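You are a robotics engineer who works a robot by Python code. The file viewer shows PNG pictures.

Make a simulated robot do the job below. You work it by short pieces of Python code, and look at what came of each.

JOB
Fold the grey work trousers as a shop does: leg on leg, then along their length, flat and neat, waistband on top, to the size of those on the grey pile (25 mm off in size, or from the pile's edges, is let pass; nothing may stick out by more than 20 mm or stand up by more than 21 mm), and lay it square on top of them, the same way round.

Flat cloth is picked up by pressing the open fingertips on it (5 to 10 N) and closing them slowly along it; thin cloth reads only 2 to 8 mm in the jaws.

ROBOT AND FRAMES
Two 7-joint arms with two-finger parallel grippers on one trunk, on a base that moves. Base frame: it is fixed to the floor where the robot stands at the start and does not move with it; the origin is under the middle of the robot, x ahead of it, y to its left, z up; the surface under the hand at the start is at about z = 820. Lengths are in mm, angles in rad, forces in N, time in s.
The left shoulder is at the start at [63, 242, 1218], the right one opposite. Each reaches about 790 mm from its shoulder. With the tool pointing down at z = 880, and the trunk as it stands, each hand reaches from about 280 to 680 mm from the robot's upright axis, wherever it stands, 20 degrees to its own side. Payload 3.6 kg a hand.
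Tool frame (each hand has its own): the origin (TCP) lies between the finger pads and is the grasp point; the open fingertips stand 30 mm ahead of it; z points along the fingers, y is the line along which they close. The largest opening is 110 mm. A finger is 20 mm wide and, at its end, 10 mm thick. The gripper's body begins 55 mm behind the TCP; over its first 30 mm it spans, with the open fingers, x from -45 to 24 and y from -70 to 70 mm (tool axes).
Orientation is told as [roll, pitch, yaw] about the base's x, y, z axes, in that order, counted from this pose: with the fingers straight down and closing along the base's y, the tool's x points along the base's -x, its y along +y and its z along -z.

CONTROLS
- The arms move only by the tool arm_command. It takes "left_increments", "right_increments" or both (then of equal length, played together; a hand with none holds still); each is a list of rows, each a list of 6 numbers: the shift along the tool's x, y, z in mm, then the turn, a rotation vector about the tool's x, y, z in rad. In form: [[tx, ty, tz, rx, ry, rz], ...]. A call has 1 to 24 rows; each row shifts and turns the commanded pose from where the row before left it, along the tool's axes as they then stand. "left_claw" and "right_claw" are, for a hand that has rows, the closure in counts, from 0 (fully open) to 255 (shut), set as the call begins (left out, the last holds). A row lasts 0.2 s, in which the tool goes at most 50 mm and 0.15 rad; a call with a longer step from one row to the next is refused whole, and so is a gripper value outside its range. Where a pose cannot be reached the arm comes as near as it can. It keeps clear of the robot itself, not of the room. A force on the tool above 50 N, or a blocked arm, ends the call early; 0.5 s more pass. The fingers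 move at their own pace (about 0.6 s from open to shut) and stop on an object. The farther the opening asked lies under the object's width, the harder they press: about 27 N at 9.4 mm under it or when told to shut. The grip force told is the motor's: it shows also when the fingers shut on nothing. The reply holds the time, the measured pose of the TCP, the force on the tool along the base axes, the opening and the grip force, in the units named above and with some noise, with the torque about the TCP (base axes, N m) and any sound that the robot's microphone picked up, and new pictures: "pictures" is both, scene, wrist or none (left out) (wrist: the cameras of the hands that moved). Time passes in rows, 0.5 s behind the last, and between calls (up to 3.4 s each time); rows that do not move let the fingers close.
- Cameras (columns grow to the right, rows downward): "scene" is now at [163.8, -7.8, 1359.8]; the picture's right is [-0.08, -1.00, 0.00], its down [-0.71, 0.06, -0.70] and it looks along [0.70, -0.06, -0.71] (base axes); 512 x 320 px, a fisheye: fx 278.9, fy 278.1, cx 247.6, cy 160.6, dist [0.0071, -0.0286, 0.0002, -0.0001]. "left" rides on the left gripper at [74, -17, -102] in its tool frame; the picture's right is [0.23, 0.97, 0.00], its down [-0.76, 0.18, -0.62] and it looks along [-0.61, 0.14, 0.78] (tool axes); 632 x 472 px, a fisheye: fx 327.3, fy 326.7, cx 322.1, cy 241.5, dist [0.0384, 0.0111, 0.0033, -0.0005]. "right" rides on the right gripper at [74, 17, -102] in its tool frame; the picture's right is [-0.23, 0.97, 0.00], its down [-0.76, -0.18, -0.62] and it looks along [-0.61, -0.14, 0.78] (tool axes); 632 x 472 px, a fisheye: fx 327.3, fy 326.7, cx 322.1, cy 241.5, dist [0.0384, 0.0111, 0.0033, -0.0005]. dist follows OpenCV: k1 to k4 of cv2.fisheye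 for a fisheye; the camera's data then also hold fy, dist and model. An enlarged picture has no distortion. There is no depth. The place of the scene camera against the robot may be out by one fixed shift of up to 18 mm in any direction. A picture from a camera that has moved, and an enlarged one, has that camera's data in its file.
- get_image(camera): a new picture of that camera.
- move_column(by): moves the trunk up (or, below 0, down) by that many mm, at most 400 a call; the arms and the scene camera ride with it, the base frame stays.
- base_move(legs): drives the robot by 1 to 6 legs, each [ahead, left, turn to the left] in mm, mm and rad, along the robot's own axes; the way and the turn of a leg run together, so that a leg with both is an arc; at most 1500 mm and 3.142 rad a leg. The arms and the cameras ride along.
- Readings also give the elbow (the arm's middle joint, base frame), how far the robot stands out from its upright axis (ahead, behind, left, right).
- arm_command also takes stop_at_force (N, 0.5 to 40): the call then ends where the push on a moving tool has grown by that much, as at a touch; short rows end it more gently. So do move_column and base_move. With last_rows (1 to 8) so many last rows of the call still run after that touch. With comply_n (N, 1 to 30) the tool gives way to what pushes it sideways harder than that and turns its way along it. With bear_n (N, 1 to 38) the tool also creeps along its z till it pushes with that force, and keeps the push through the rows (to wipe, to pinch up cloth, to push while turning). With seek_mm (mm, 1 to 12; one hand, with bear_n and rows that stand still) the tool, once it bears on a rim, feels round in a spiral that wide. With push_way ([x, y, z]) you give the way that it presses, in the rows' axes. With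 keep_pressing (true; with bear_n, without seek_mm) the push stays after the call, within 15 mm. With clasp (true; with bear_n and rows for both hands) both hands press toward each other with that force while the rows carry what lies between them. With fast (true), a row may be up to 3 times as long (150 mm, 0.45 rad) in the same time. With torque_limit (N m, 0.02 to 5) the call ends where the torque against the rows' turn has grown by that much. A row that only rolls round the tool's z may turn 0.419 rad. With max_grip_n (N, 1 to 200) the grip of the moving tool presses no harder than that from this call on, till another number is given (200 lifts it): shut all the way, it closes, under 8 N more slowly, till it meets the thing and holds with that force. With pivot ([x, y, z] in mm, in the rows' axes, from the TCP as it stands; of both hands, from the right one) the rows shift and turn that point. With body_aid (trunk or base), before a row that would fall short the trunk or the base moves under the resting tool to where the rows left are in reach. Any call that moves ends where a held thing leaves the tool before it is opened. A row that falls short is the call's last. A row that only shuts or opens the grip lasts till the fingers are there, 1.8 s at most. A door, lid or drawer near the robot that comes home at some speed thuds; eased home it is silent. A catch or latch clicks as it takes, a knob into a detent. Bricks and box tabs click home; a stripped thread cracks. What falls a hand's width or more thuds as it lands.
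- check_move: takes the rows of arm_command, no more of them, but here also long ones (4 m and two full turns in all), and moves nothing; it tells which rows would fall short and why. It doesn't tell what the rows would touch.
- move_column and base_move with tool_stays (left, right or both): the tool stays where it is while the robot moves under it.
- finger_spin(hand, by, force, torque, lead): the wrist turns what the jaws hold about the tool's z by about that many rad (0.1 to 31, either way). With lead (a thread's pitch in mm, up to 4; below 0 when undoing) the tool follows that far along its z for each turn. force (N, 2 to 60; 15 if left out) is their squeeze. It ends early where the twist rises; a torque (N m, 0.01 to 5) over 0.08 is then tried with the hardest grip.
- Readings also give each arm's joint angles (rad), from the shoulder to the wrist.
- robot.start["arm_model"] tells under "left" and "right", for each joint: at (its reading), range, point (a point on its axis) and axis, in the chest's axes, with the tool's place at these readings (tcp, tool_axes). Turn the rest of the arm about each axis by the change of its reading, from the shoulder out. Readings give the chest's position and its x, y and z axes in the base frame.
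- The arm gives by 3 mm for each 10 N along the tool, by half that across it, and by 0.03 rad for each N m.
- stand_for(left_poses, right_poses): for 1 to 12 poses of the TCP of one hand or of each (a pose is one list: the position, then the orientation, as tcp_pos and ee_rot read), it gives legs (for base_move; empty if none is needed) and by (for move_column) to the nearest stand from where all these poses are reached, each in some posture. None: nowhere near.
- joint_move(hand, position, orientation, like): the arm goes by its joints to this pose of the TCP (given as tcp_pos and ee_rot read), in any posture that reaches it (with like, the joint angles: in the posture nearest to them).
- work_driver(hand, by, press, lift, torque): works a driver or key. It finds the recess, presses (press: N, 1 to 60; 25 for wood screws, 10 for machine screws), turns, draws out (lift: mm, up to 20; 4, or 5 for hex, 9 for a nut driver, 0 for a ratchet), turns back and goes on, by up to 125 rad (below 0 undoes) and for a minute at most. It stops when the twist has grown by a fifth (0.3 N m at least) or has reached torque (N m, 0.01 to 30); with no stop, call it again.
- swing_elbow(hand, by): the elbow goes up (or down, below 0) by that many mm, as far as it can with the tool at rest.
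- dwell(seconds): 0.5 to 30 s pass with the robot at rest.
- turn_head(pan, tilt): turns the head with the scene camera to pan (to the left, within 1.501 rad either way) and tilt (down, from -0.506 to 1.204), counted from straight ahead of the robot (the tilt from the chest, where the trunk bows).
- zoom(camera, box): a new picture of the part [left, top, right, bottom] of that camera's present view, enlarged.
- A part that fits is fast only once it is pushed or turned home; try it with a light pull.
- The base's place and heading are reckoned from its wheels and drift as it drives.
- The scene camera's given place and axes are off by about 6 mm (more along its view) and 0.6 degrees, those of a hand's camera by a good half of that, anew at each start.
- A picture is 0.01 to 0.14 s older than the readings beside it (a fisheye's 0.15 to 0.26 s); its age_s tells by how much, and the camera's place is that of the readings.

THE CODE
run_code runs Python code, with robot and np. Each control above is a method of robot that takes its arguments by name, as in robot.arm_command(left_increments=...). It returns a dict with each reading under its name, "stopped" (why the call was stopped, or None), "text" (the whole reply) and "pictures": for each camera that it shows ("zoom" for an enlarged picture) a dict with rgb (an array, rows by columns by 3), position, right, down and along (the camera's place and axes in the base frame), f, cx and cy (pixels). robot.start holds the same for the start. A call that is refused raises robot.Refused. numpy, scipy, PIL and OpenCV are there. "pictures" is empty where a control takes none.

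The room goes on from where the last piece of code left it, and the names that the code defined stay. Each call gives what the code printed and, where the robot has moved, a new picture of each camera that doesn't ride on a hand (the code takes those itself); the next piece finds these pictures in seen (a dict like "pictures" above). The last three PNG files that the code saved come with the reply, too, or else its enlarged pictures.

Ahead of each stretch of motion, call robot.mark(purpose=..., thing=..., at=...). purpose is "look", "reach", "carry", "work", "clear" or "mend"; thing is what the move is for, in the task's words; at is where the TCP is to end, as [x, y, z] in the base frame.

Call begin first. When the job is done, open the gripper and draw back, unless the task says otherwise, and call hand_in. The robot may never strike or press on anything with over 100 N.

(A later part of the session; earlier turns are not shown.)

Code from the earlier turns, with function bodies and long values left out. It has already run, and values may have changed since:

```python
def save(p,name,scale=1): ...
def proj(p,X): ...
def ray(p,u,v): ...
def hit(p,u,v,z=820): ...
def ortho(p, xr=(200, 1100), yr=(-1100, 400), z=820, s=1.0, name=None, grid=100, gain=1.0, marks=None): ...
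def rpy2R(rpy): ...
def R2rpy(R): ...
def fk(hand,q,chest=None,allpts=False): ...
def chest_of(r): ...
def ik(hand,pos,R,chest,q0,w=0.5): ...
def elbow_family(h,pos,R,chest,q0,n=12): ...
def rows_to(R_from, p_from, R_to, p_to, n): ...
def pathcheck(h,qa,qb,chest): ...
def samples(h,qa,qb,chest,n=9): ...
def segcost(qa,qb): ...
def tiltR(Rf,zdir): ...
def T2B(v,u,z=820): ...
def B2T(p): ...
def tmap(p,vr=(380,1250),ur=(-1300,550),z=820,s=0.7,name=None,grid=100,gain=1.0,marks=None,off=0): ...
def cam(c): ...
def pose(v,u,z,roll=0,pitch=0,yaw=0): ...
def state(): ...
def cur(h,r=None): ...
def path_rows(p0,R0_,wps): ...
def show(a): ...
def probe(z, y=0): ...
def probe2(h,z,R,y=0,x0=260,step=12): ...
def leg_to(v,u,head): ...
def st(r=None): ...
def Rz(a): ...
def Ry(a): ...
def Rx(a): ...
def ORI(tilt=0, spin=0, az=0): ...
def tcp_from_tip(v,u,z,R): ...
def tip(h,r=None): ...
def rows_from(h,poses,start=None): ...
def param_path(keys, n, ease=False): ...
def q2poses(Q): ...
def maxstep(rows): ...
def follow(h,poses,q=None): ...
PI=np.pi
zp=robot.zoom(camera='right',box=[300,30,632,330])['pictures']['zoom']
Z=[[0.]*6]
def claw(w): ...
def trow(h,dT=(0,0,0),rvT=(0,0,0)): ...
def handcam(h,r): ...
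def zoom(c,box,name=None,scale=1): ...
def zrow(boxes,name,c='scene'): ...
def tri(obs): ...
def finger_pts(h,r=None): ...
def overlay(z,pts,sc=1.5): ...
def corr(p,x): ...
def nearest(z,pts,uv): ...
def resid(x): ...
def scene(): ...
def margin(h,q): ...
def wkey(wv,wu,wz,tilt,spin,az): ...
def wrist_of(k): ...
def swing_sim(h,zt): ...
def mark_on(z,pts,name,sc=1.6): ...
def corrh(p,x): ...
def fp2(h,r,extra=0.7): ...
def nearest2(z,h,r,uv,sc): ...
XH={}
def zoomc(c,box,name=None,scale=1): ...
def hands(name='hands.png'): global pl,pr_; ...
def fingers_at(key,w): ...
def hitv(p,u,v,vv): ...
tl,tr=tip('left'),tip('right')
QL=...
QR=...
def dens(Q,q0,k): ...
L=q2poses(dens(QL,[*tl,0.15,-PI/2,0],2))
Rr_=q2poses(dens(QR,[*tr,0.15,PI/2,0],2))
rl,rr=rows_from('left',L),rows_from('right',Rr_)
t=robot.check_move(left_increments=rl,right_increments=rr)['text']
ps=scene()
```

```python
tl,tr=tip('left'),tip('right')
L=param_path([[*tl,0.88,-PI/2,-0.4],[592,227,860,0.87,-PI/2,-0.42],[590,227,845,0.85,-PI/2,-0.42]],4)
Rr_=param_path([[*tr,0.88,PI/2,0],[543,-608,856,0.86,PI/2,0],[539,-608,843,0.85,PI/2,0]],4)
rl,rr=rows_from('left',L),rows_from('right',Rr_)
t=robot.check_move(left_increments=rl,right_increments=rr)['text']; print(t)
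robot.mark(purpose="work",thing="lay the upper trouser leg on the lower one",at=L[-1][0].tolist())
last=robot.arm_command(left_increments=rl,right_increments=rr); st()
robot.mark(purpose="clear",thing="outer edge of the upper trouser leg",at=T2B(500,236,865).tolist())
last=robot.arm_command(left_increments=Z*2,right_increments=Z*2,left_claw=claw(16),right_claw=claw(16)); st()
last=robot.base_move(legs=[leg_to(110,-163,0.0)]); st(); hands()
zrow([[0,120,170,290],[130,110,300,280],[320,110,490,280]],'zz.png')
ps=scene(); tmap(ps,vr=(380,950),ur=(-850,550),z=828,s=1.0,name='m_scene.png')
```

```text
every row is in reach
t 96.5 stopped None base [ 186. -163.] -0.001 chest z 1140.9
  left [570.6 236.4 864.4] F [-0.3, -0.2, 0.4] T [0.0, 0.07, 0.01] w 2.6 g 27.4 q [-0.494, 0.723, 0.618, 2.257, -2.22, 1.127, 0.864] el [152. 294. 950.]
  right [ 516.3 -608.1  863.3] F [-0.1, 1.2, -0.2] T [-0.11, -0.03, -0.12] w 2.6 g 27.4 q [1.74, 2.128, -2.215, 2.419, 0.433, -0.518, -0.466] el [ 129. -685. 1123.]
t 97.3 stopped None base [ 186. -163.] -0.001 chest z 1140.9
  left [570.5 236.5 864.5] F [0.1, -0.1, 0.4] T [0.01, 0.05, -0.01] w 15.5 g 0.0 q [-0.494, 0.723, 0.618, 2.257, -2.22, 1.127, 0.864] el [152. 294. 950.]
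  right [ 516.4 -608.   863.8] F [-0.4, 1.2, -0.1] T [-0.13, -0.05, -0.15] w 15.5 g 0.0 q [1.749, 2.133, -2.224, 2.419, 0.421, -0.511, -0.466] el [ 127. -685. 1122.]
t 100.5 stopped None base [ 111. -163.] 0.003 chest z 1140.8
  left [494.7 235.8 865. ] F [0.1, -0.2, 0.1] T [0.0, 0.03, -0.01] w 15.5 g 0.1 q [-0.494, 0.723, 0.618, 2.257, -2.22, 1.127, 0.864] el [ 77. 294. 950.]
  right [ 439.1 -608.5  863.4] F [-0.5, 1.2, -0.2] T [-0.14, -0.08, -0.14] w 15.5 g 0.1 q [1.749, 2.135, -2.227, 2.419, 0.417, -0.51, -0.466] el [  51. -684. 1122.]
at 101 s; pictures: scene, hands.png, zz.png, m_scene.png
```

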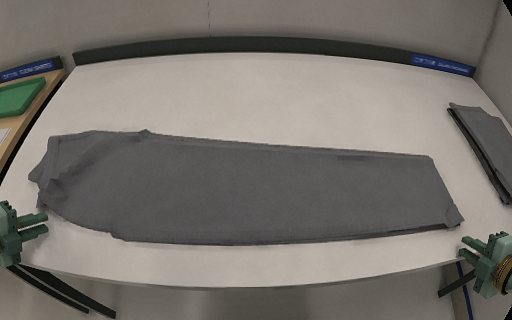

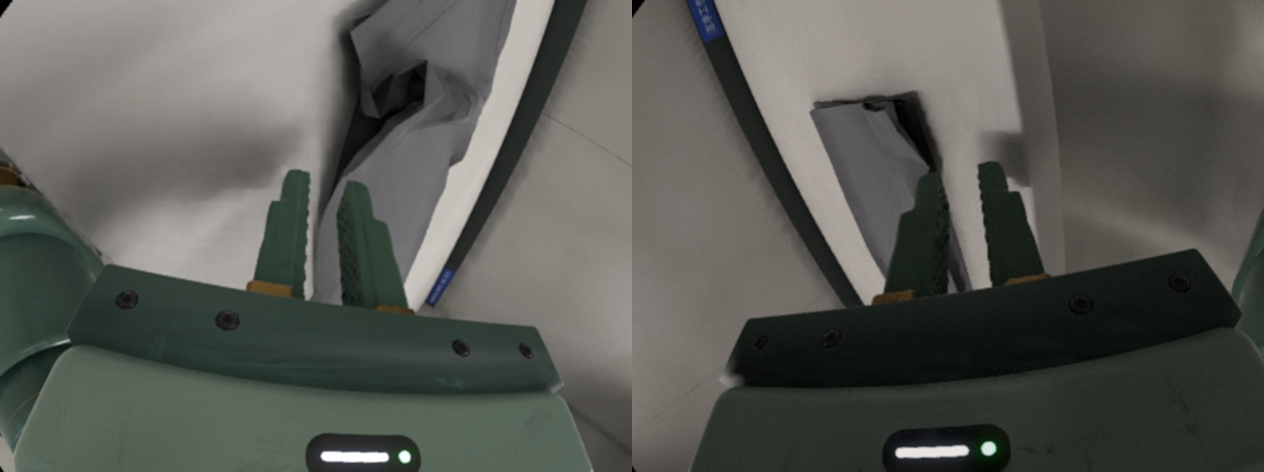

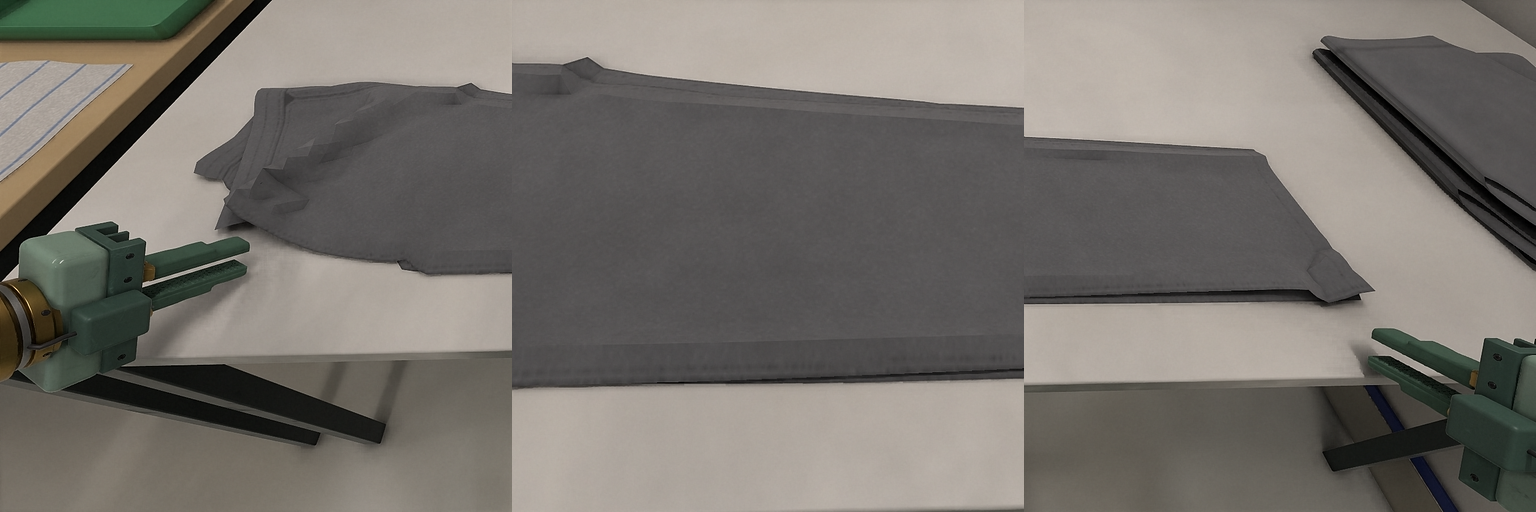

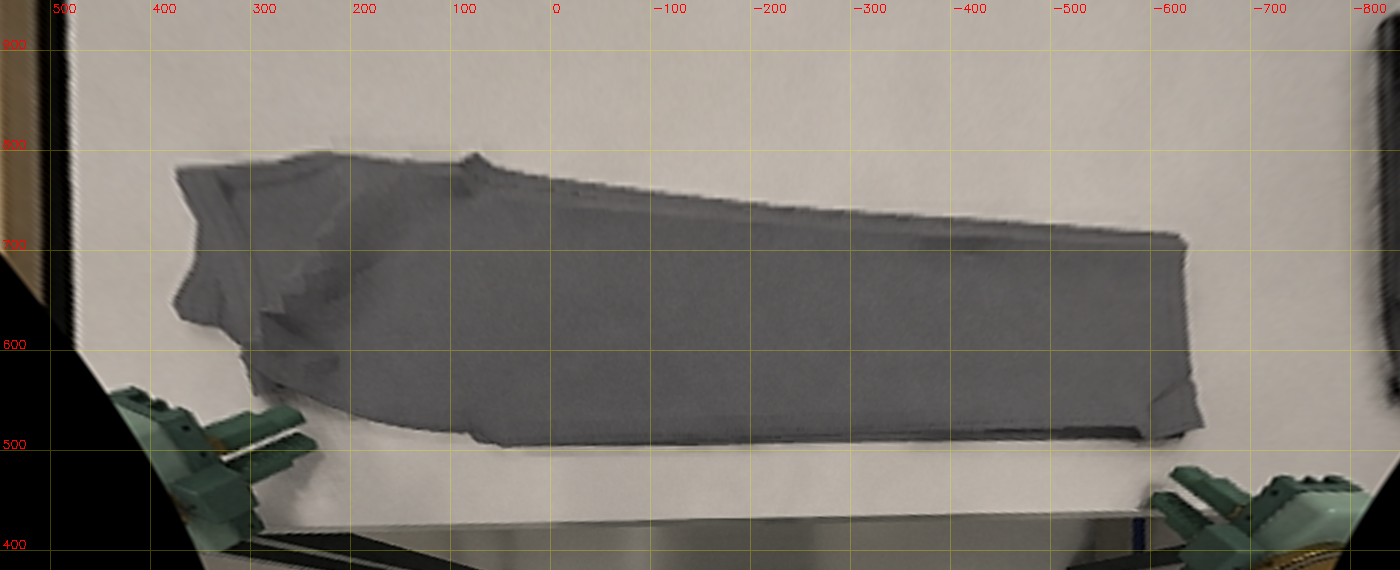

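```python
zl=zoomc('left',[300,0,500,180],'zl.png',1.5)
zs=zoomc('scene',[15,125,115,235],'zs.png',1.9)
zr=zoomc('right',[160,60,330,200],'zr.png',1.3)
```

```text
at 101 s; pictures: zl.png, zs.png, zr.png
```

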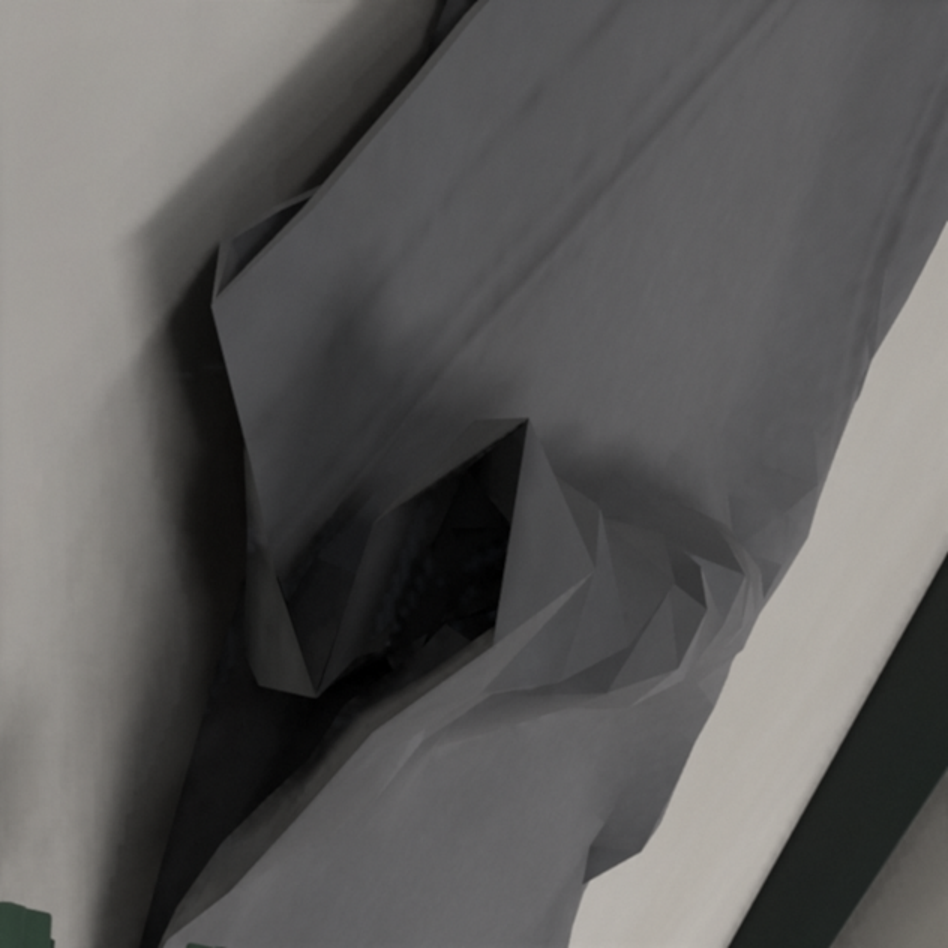

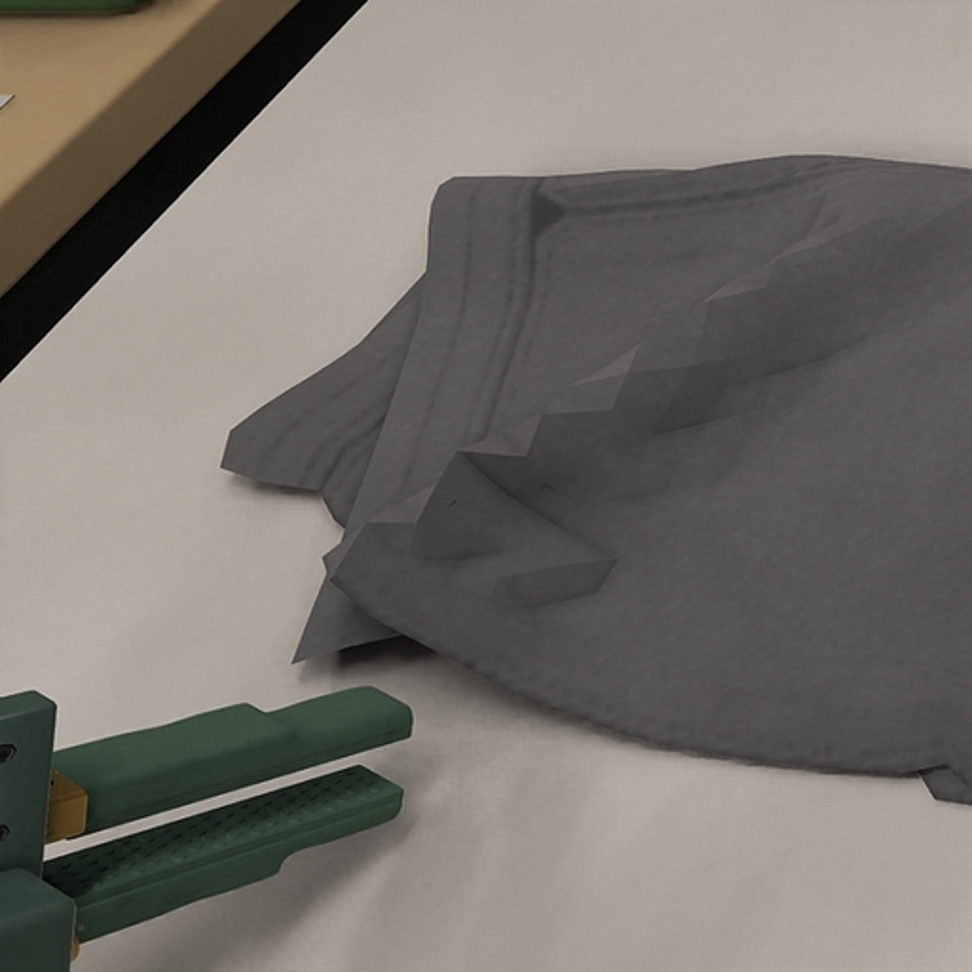

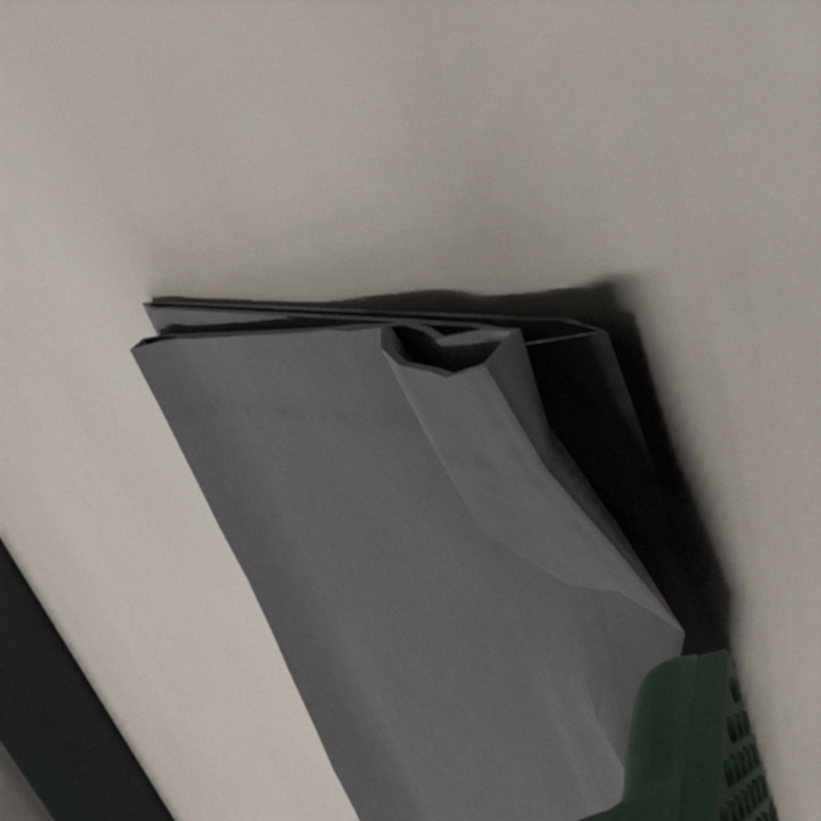

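```python
print('corner',tri([(zl,213/1.5,300/1.5),(zs,292/1.9,663/1.9)]))
for b in [(325,558),(332,577),(368,523),(460,452)]:
    print('hood',b,tri([(zl,527/1.5,420/1.5),(zs,b[0]/1.9,b[1]/1.9)]),tri([(zl,595/1.5,570/1.5),(zs,b[0]/1.9,b[1]/1.9)]))
print([B2T(hit(zs,221/1.9,467/1.9,z)).round() for z in (826,832)],[B2T(hit(zs,450/1.9,178/1.9,z)).round() for z in (835,850)])
print([B2T(hit(zl,213/1.5,300/1.5,z)).round() for z in (826,832,838)])
print([B2T(hit(zl,247/1.5,545/1.5,z)).round() for z in (826,832,838)])
```

```text
corner (array([549.4, 289.1, 832.3]), array([0.1, 0.1]))
hood (325, 558) (array([572.9, 276.1, 856.6]), array([0.4, 0.4])) (array([567.4, 265.6, 868.6]), array([1.7, 1.7]))
hood (332, 577) (array([570.2, 275.4, 854.7]), array([2.7, 2.7])) (array([564.7, 265. , 866.7]), array([4.7, 4.7]))
hood (368, 523) (array([586. , 271.3, 853.1]), array([2.9, 2.9])) (array([579.6, 260.1, 866.2]), array([0.6, 0.6]))
hood (460, 452) (array([615. , 260.3, 844.8]), array([8.2, 8.2])) (array([606.8, 247.4, 860.4]), array([5.2, 5.2]))
[array([631., 370., 826.]), array([627., 362., 832.])] [array([772., 362., 835.]), array([756., 344., 850.])]
[array([557., 285., 826.]), array([550., 289., 832.]), array([542., 292., 838.])]
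[array([565., 256., 826.]), array([557., 261., 832.]), array([549., 267., 838.])]
at 101 s; pictures: none, as the robot has not moved
```

```python
oL=[0.8,-PI/2,-0.9]; f2=np.array([np.cos(-0.9),np.sin(-0.9),0]); yup=f2*np.cos(0.8)+np.array([0,0,np.sin(0.8)])
low=np.array([564.5,281.6,826.]); ctr=low+10.5*yup
L=param_path([[*tip('left'),0.85,-PI/2,-0.42],[520,290,860,0.82,-PI/2,-0.75],[*(ctr-f2*26+[0,0,7]),*oL]],6)
L2=L+q2poses([[*ctr,*oL],[600,330,880,0.8,-PI/2,-1.1],[640,372,850,0.8,-PI/2,-1.23]])
t=robot.check_move(left_increments=rows_from('left',L2))['text']; print(t)
robot.mark(purpose="mend",thing="waist corner of the upper layer",at=L[-1][0].tolist())
last=robot.arm_command(left_increments=rows_from('left',L),left_claw=claw(21)); 
dn=(cur('left')[1].T@[0,0,-1]).tolist()
last=robot.arm_command(left_increments=Z*5,bear_n=2,push_way=dn); st(); print(tip('left'))
zl=zoomc('left',[220,70,420,270],'zl.png',1.3)
```

```text
left hand would fall short: row 9 (row 9: the arm is stretched; short by 5.0 mm and 0.0 rad; the last pose is in reach with the trunk moved by -150.0 mm; with body_aid the robot looks for a place from which the rows are in reach)
t 103.5 stopped None base [ 111. -163.] 0.003 chest z 1140.8
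  left [540.2 313.8 858.1] F [0.2, 0.0, 0.3] T [0.01, 0.04, -0.02] w 21.4 g 0.0 q [-0.255, 1.141, 0.4, 1.63, -1.6, 1.337, -0.002] el [ 173.  364. 1018.]
  right [ 439.6 -608.3  863.3] F [-0.3, 1.3, -0.1] T [-0.14, -0.05, -0.16] w 15.5 g 0.1 q [1.749, 2.135, -2.227, 2.419, 0.417, -0.51, -0.466] el [  51. -684. 1122.]
[553.65492182 296.85363878 837.2634964 ]
at 104 s; pictures: scene, zl.png
```

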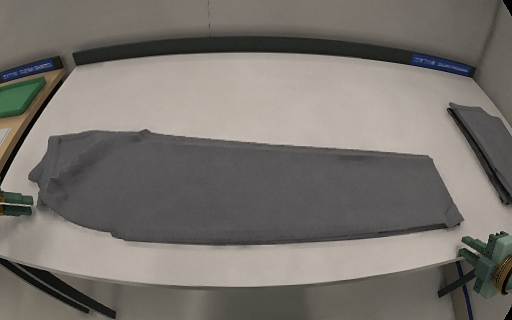

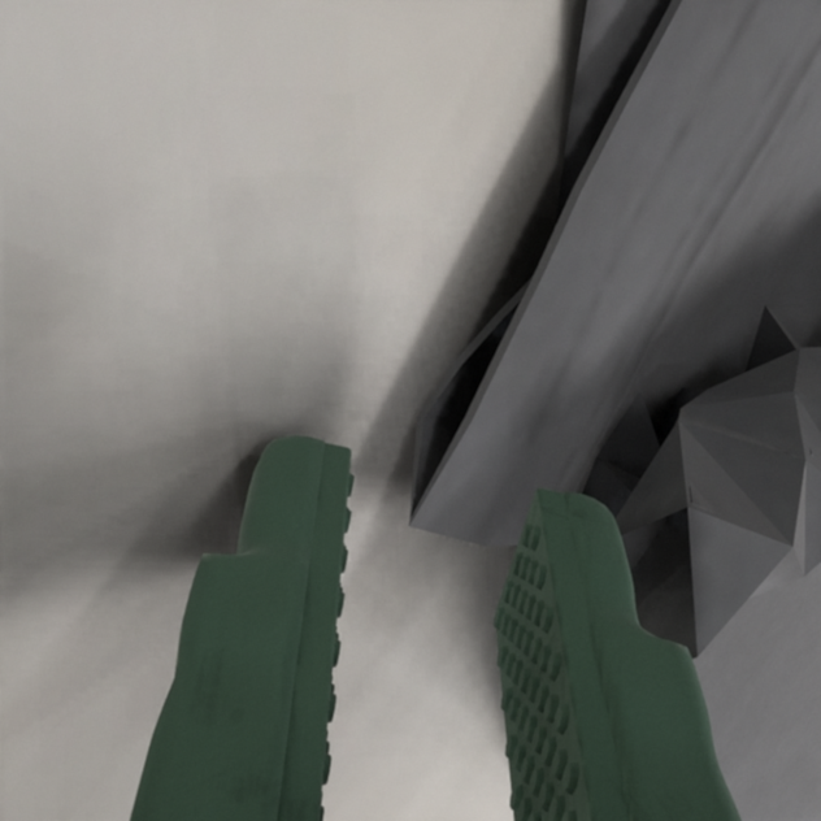

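```python
last=robot.arm_command(left_increments=[trow('left',(-2,-1.5,-3))]+Z*5,bear_n=2.5,push_way=dn); print(tip('left'),last['left_force'])
last=robot.arm_command(left_increments=[trow('left',f2*5.5)]*4+Z*2,bear_n=2,push_way=dn); print(tip('left'),last['left_force'])
zl=zoomc('left',[220,70,420,270],'zl.png',1.3)
```

```text
[551.98727394 295.35079867 835.70670454] [1.4, 1.0, 1.7]
[564.29889054 278.26882787 835.52032985] [-0.3, 1.3, 1.7]
at 107 s; pictures: scene, zl.png
```

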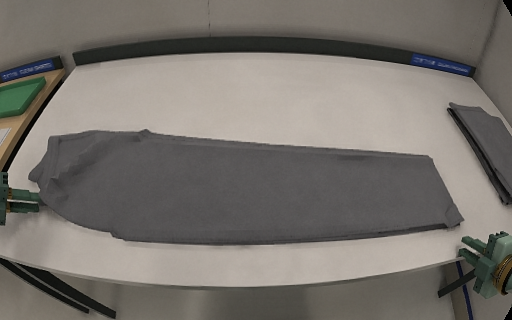

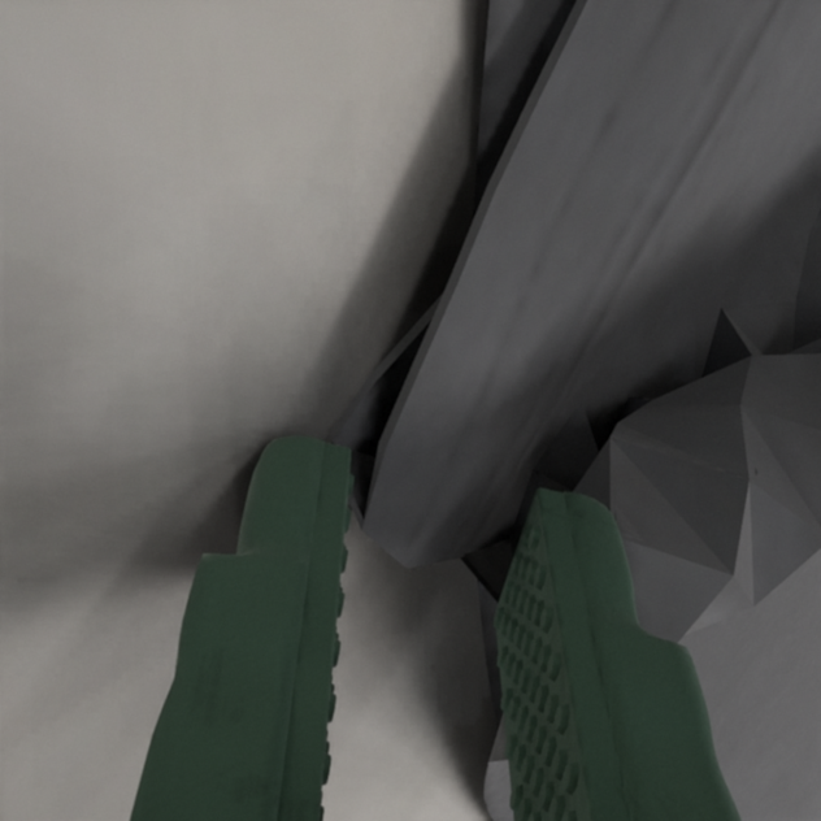

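```python
last=robot.arm_command(left_increments=[trow('left',f2*4)]+Z*1,bear_n=2,push_way=dn)
last=robot.arm_command(left_increments=[trow('left',(0,0,-2))]+Z*3,left_claw=255); st(); print(tip('left'))
zl=zoomc('left',[220,70,420,270],'zl.png',1.3)
```

```text
t 108.2 stopped None base [ 111. -163.] 0.003 chest z 1140.9
  left [553.8 290.8 853. ] F [0.1, -0.4, 0.8] T [0.05, 0.04, -0.01] w 2.3 g 3.4 q [-0.171, 1.145, 0.291, 1.667, -1.621, 1.276, 0.086] el [ 183.  363. 1014.]
  right [ 439.6 -608.3  863.3] F [-0.3, 1.2, -0.3] T [-0.14, -0.07, -0.15] w 15.5 g 0.0 q [1.749, 2.135, -2.227, 2.419, 0.417, -0.51, -0.466] el [  51. -684. 1122.]
[567.13113379 273.96378589 832.07738264]
at 108 s; pictures: scene, zl.png
```

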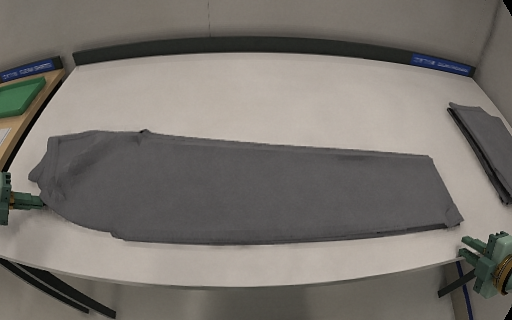

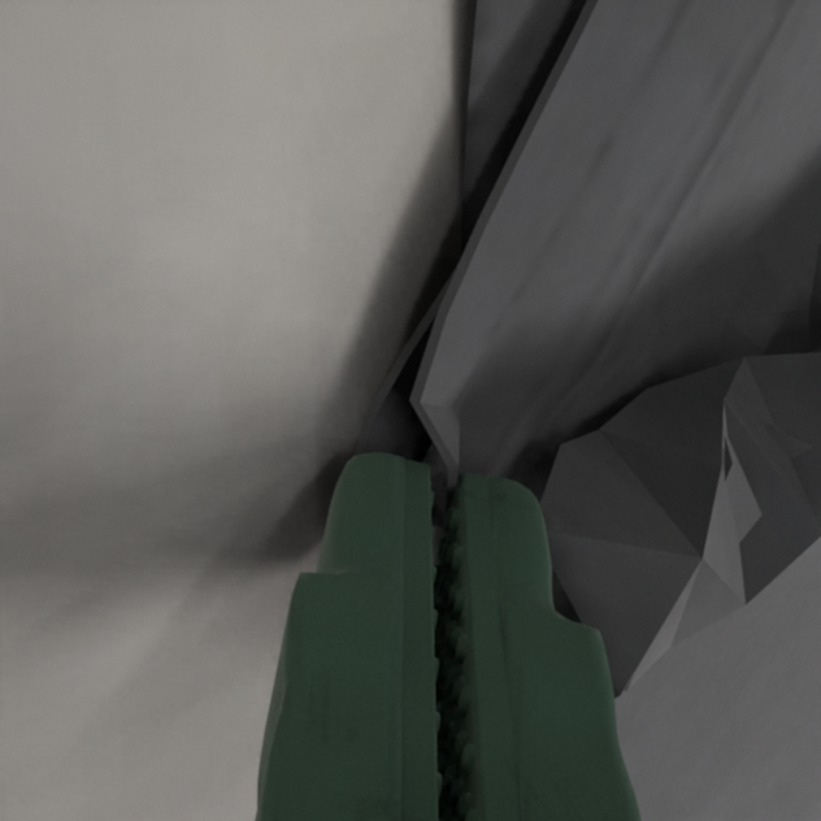

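```python
tl=tip('left')
L=param_path([[*tl,*oL],[570,295,855,0.8,-PI/2,-0.9],[590,335,880,0.78,-PI/2,-1.0],[630,357,890,0.72,-PI/2,-1.1]],9)
t=robot.check_move(left_increments=rows_from('left',L))['text']; print(t)
robot.mark(purpose="mend",thing="waist corner of the upper layer",at=L[-1][0].tolist())
last=robot.arm_command(left_increments=rows_from('left',L)+Z*2); st(); hands()
zs=zoomc('scene',[10,100,160,250],'zs.png',1.7)
```

```text
every row is in reach
t 110.6 stopped None base [ 111. -163.] 0.003 chest z 1141.0
  left [620.5 374.6 912.8] F [-0.3, -0.9, -0.1] T [-0.04, 0.05, -0.05] w 2.3 g 4.2 q [0.878, 1.178, -0.457, 1.002, -1.845, 1.862, -0.476] el [ 303.  359. 1052.]
  right [ 439.4 -608.4  863.5] F [-0.6, 1.4, -0.2] T [-0.15, -0.08, -0.15] w 15.5 g 0.1 q [1.751, 2.135, -2.227, 2.419, 0.417, -0.51, -0.466] el [  51. -684. 1122.]
at 111 s; pictures: scene, hands.png, zs.png
```

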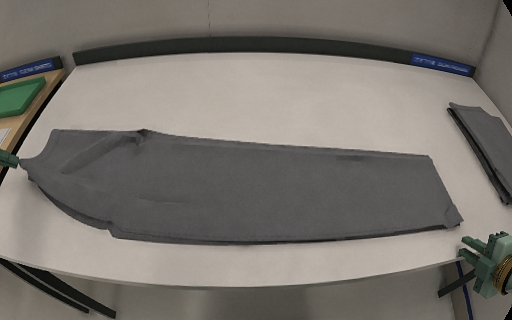

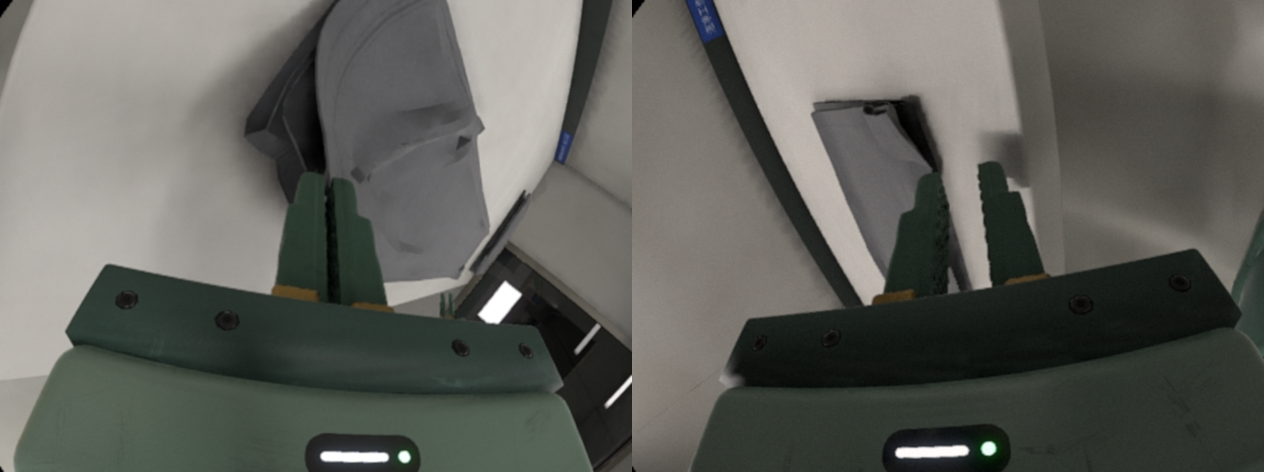

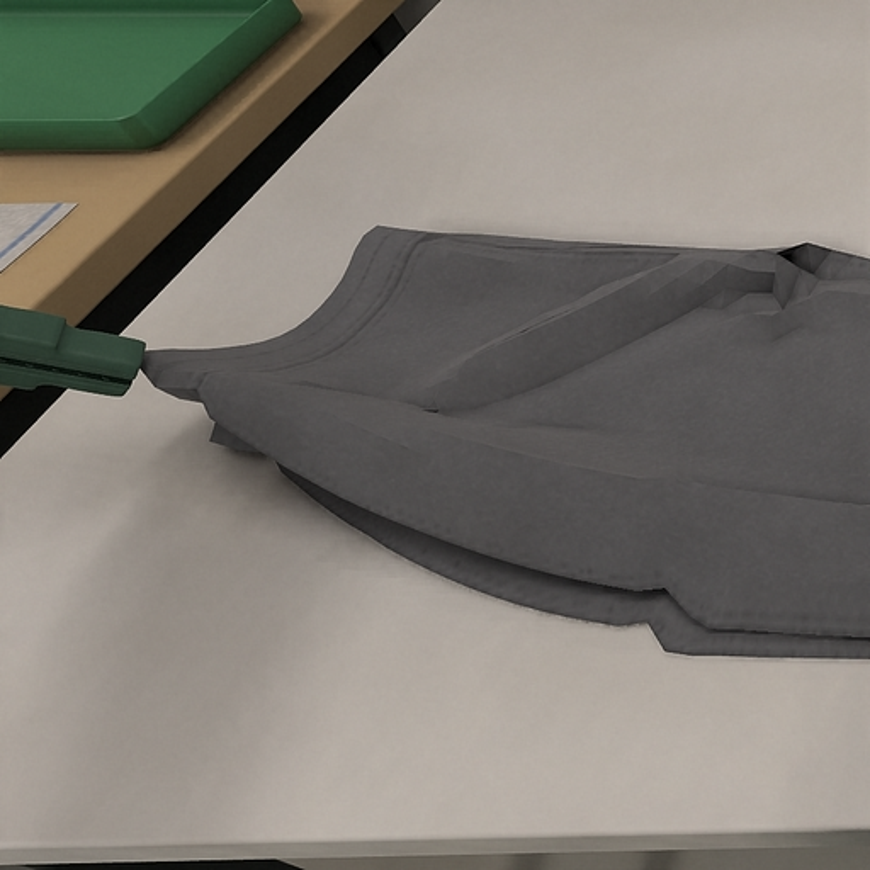

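```python
tl=tip('left')
L=param_path([[*tl,0.72,-PI/2,-1.1],[634,364,862,0.75,-PI/2,-1.1],[633,365,843,0.78,-PI/2,-1.1]],5)
t=robot.check_move(left_increments=rows_from('left',L))['text']; print(t)
robot.mark(purpose="mend",thing="waist corner of the upper layer",at=L[-1][0].tolist())
last=robot.arm_command(left_increments=rows_from('left',L)+Z*2); st(); hands()
zs=zoomc('scene',[10,100,160,250],'zs.png',1.7)
ps=scene(); tmap(ps,vr=(450,870),ur=(-150,450),z=830,s=2,grid=50,name='m_scene.png')
```

```text
every row is in reach
t 112.5 stopped None base [ 111. -163.] 0.003 chest z 1140.9
  left [623.7 383.5 864.9] F [-0.4, -0.9, 0.2] T [-0.03, 0.06, -0.06] w 2.3 g 4.3 q [0.915, 1.08, -0.504, 0.77, -1.834, 1.866, -0.661] el [ 325.  344. 1035.]
  right [ 439.5 -608.5  863.2] F [-0.3, 1.4, -0.2] T [-0.15, -0.06, -0.17] w 15.5 g 0.0 q [1.749, 2.135, -2.227, 2.419, 0.417, -0.51, -0.466] el [  51. -684. 1122.]
at 113 s; pictures: scene, hands.png, zs.png, m_scene.png
```

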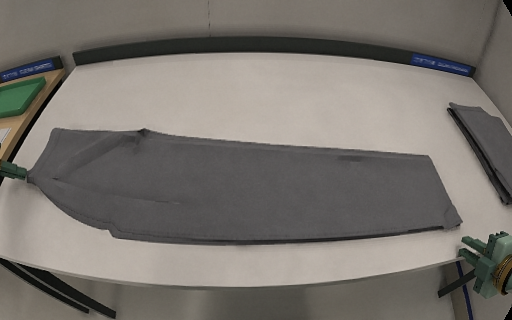

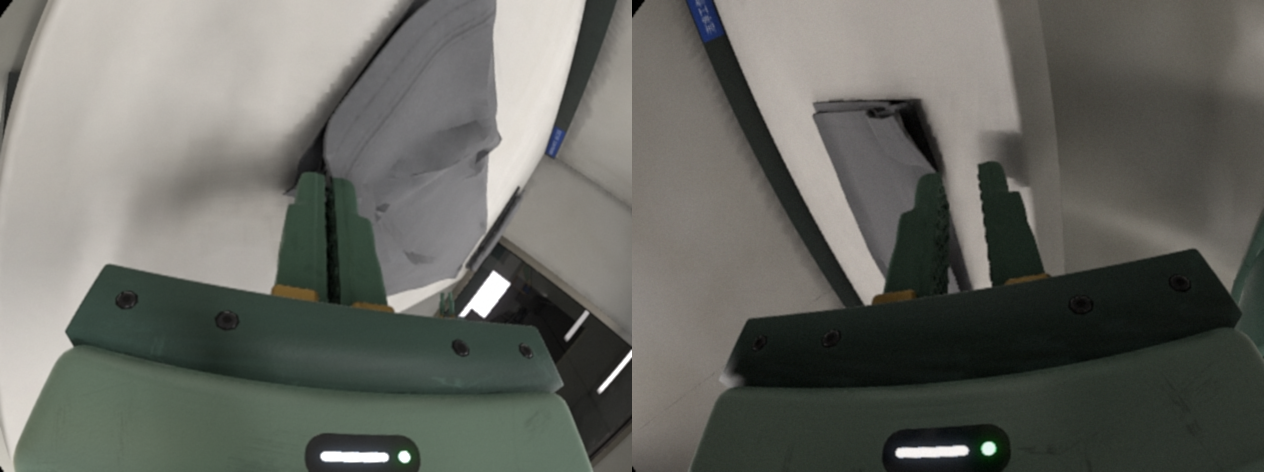

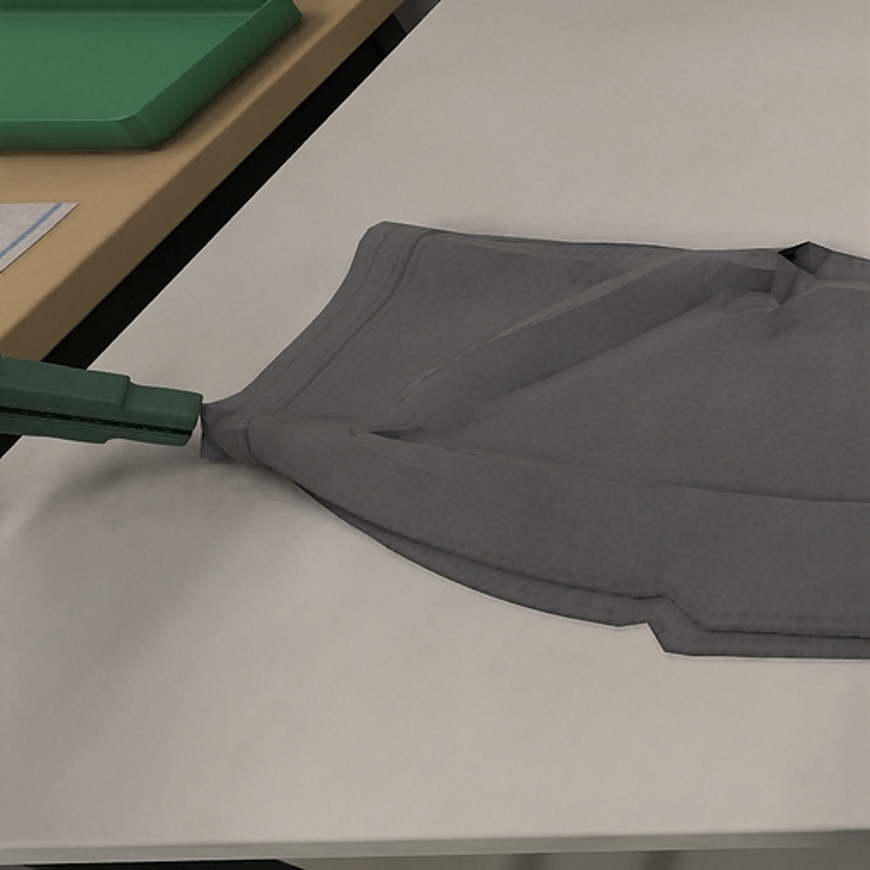

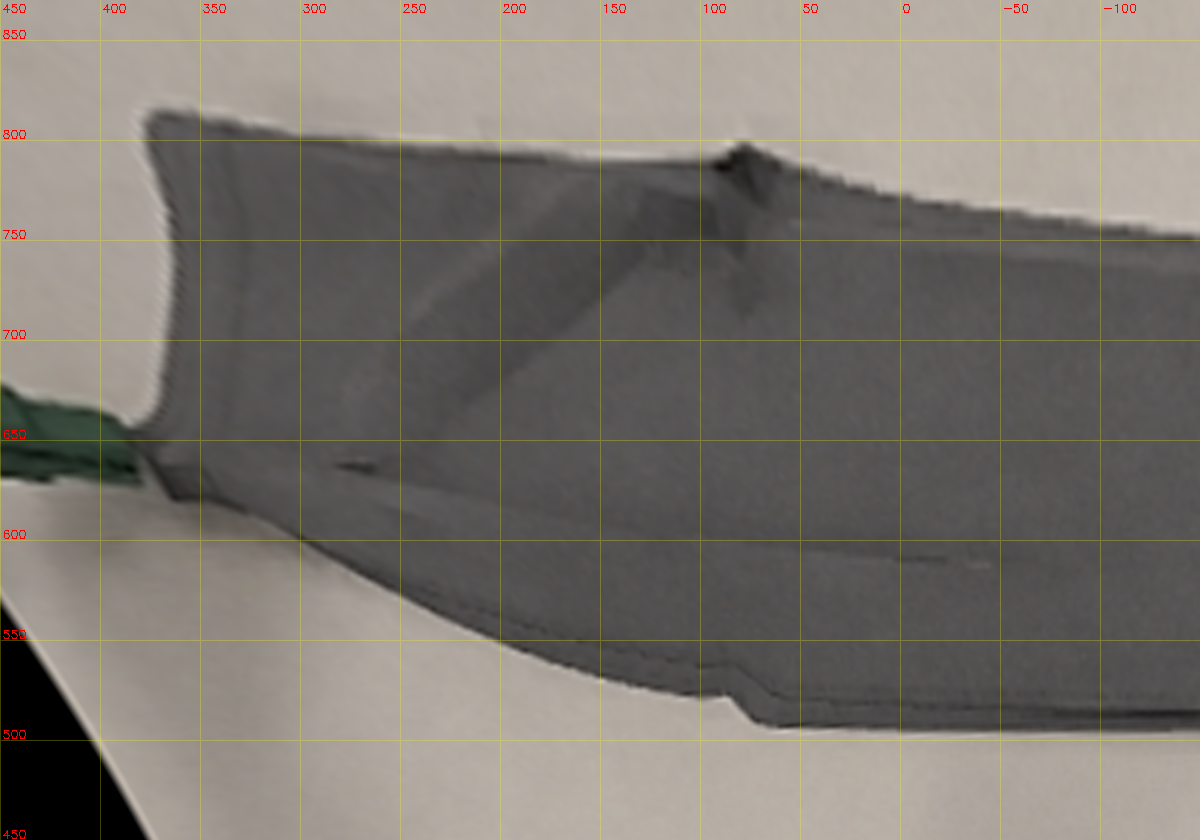

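```python
tl=tip('left'); f2=np.array([np.cos(-1.1),np.sin(-1.1),0])
L=param_path([[*tl,0.78,-PI/2,-1.1],[*(tl-f2*18+[0,0,4]),0.78,-PI/2,-1.1],[*(tl-f2*22+[-15,0,45]),0.7,-PI/2,-1.0],[590,330,940,0.5,-PI/2,-0.6]],8)
t=robot.check_move(left_increments=rows_from('left',L))['text']; print(t)
robot.mark(purpose="clear",thing="waist corner of the upper layer",at=L[-1][0].tolist())
last=robot.arm_command(left_increments=Z+rows_from('left',L)+Z*2,left_claw=claw(18)); st(); hands()
zp1=zoomc('scene',[440,90,512,165],'zp1.png',1.8); zp2=zoomc('scene',[450,145,512,215],'zp2.png',1.8)
zs=zoomc('scene',[10,100,160,250],'zs.png',1.7)
```

```text
every row is in reach
t 115.7 stopped None base [ 111. -163.] 0.003 chest z 1139.4
  left [577.5 338.7 966. ] F [0.1, 0.0, 0.3] T [0.01, 0.03, 0.0] w 18.5 g 0.0 q [-0.154, 1.428, 0.468, 1.717, -1.873, 1.506, 0.597] el [ 214.  386. 1097.]
  right [ 439.6 -608.3  863.3] F [-0.6, 1.1, -0.3] T [-0.12, -0.1, -0.12] w 15.5 g 0.0 q [1.742, 2.138, -2.217, 2.423, 0.422, -0.51, -0.468] el [  50. -683. 1122.]
at 116 s; pictures: scene, zp1.png, zp2.png, zs.png
```

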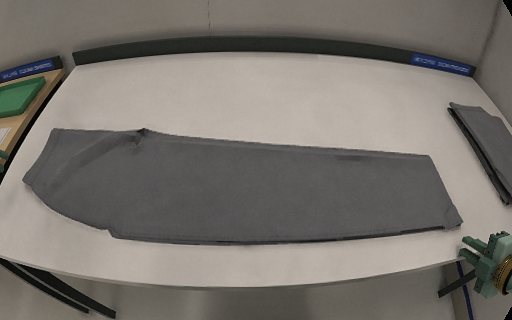

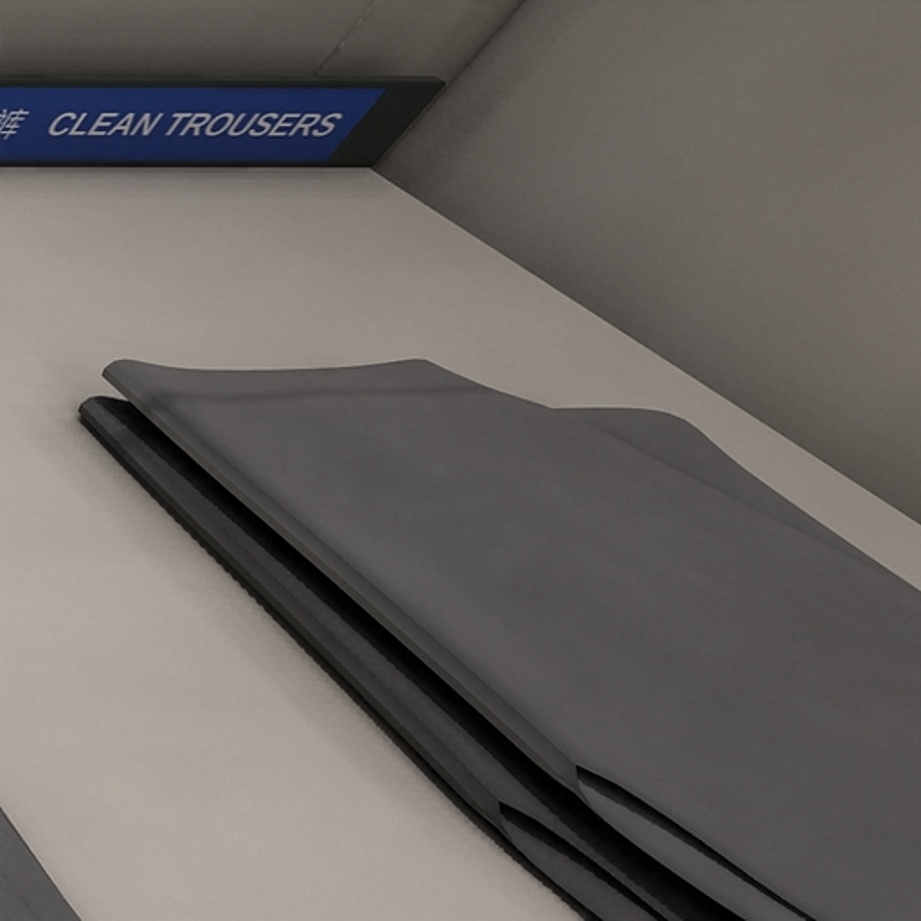

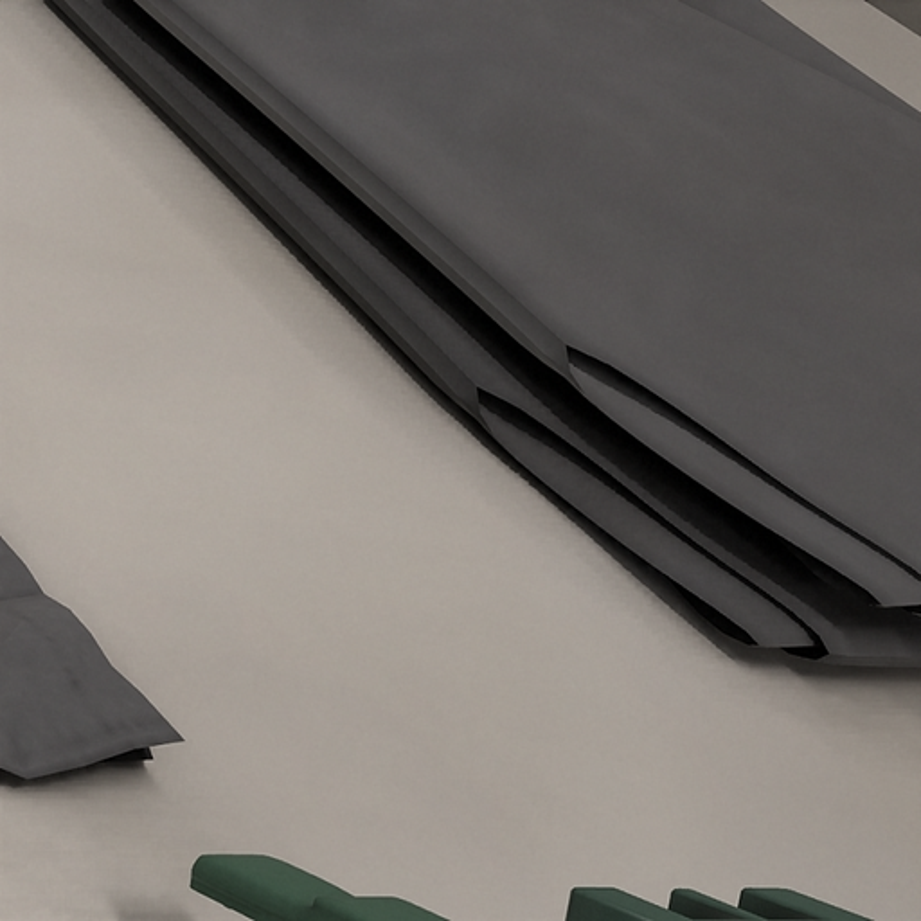

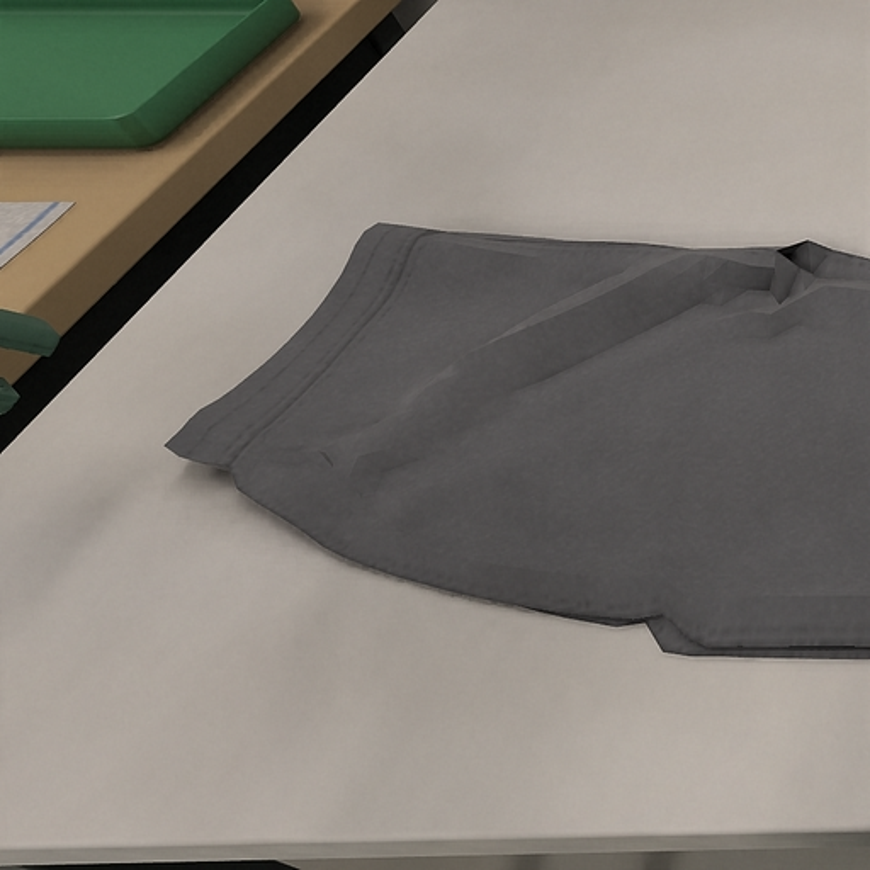

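```python
zpC=corrh(zp,XH['right'])
for nm,a,b in [('wb left',(33,162),(118,360)),('wb right',(219,75),(423,359)),('B right',(345,77),(672,413)),('crotch',(133,441),(577,765)),('wb/B',(250,116),(552,408))]:
    print(nm,tri([(zpC,*a),(zp1,b[0]/1.8,b[1]/1.8)]))
for z in (850,860,870):
    print(z,[B2T(hit(zpC,*a,z))[:2].round() for a in [(30,163),(219,75),(345,77),(447,436),(372,458),(412,348),(130,442)]])
print([B2T(hit(zp2,877/1.8,605/1.8,z)).round() for z in (850,860)],[B2T(hit(zp2,757/1.8,645/1.8,z)).round() for z in (824,832)],[B2T(hit(zp1,80/1.8,412/1.8,z)).round() for z in (824,832)])
ps=scene(); tmap(ps,vr=(380,950),ur=(-850,550),z=830,s=1.0,name='m_scene.png')
tmap(zpC,vr=(500,980),ur=(-1200,-780),z=862,s=2,grid=50,name='mp.png')
```

```text
wb left (array([ 928.9, -836.6,  854.5]), array([1.2, 1.2]))
wb right (array([  931.4, -1007.2,   854.1]), array([3., 3.]))
B right (array([  886.2, -1100.4,   854.7]), array([0.5, 0.5]))
crotch (array([ 647.5, -845.6,  857.6]), array([0.5, 0.5]))
wb/B (array([  881.8, -1021.3,   862.7]), array([3.3, 3.3]))
850 [array([ 930., -835.]), array([  931., -1011.]), array([  888., -1104.]), array([  557., -1123.]), array([  557., -1057.]), array([  648., -1110.]), array([ 646., -843.])]
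860 [array([ 925., -834.]), array([  926., -1006.]), array([  884., -1097.]), array([  561., -1116.]), array([  561., -1051.]), array([  650., -1103.]), array([ 648., -842.])]
870 [array([ 920., -833.]), array([  921., -1001.]), array([  880., -1090.]), array([  565., -1108.]), array([  565., -1045.]), array([  652., -1096.]), array([ 650., -842.])]
[array([ 552., -867.,  850.]), array([ 546., -850.,  860.])] [array([ 552., -858.,  824.]), array([ 548., -846.,  832.])] [array([ 926., -834.,  824.]), array([ 915., -822.,  832.])]
at 116 s; pictures: m_scene.png, mp.png
```

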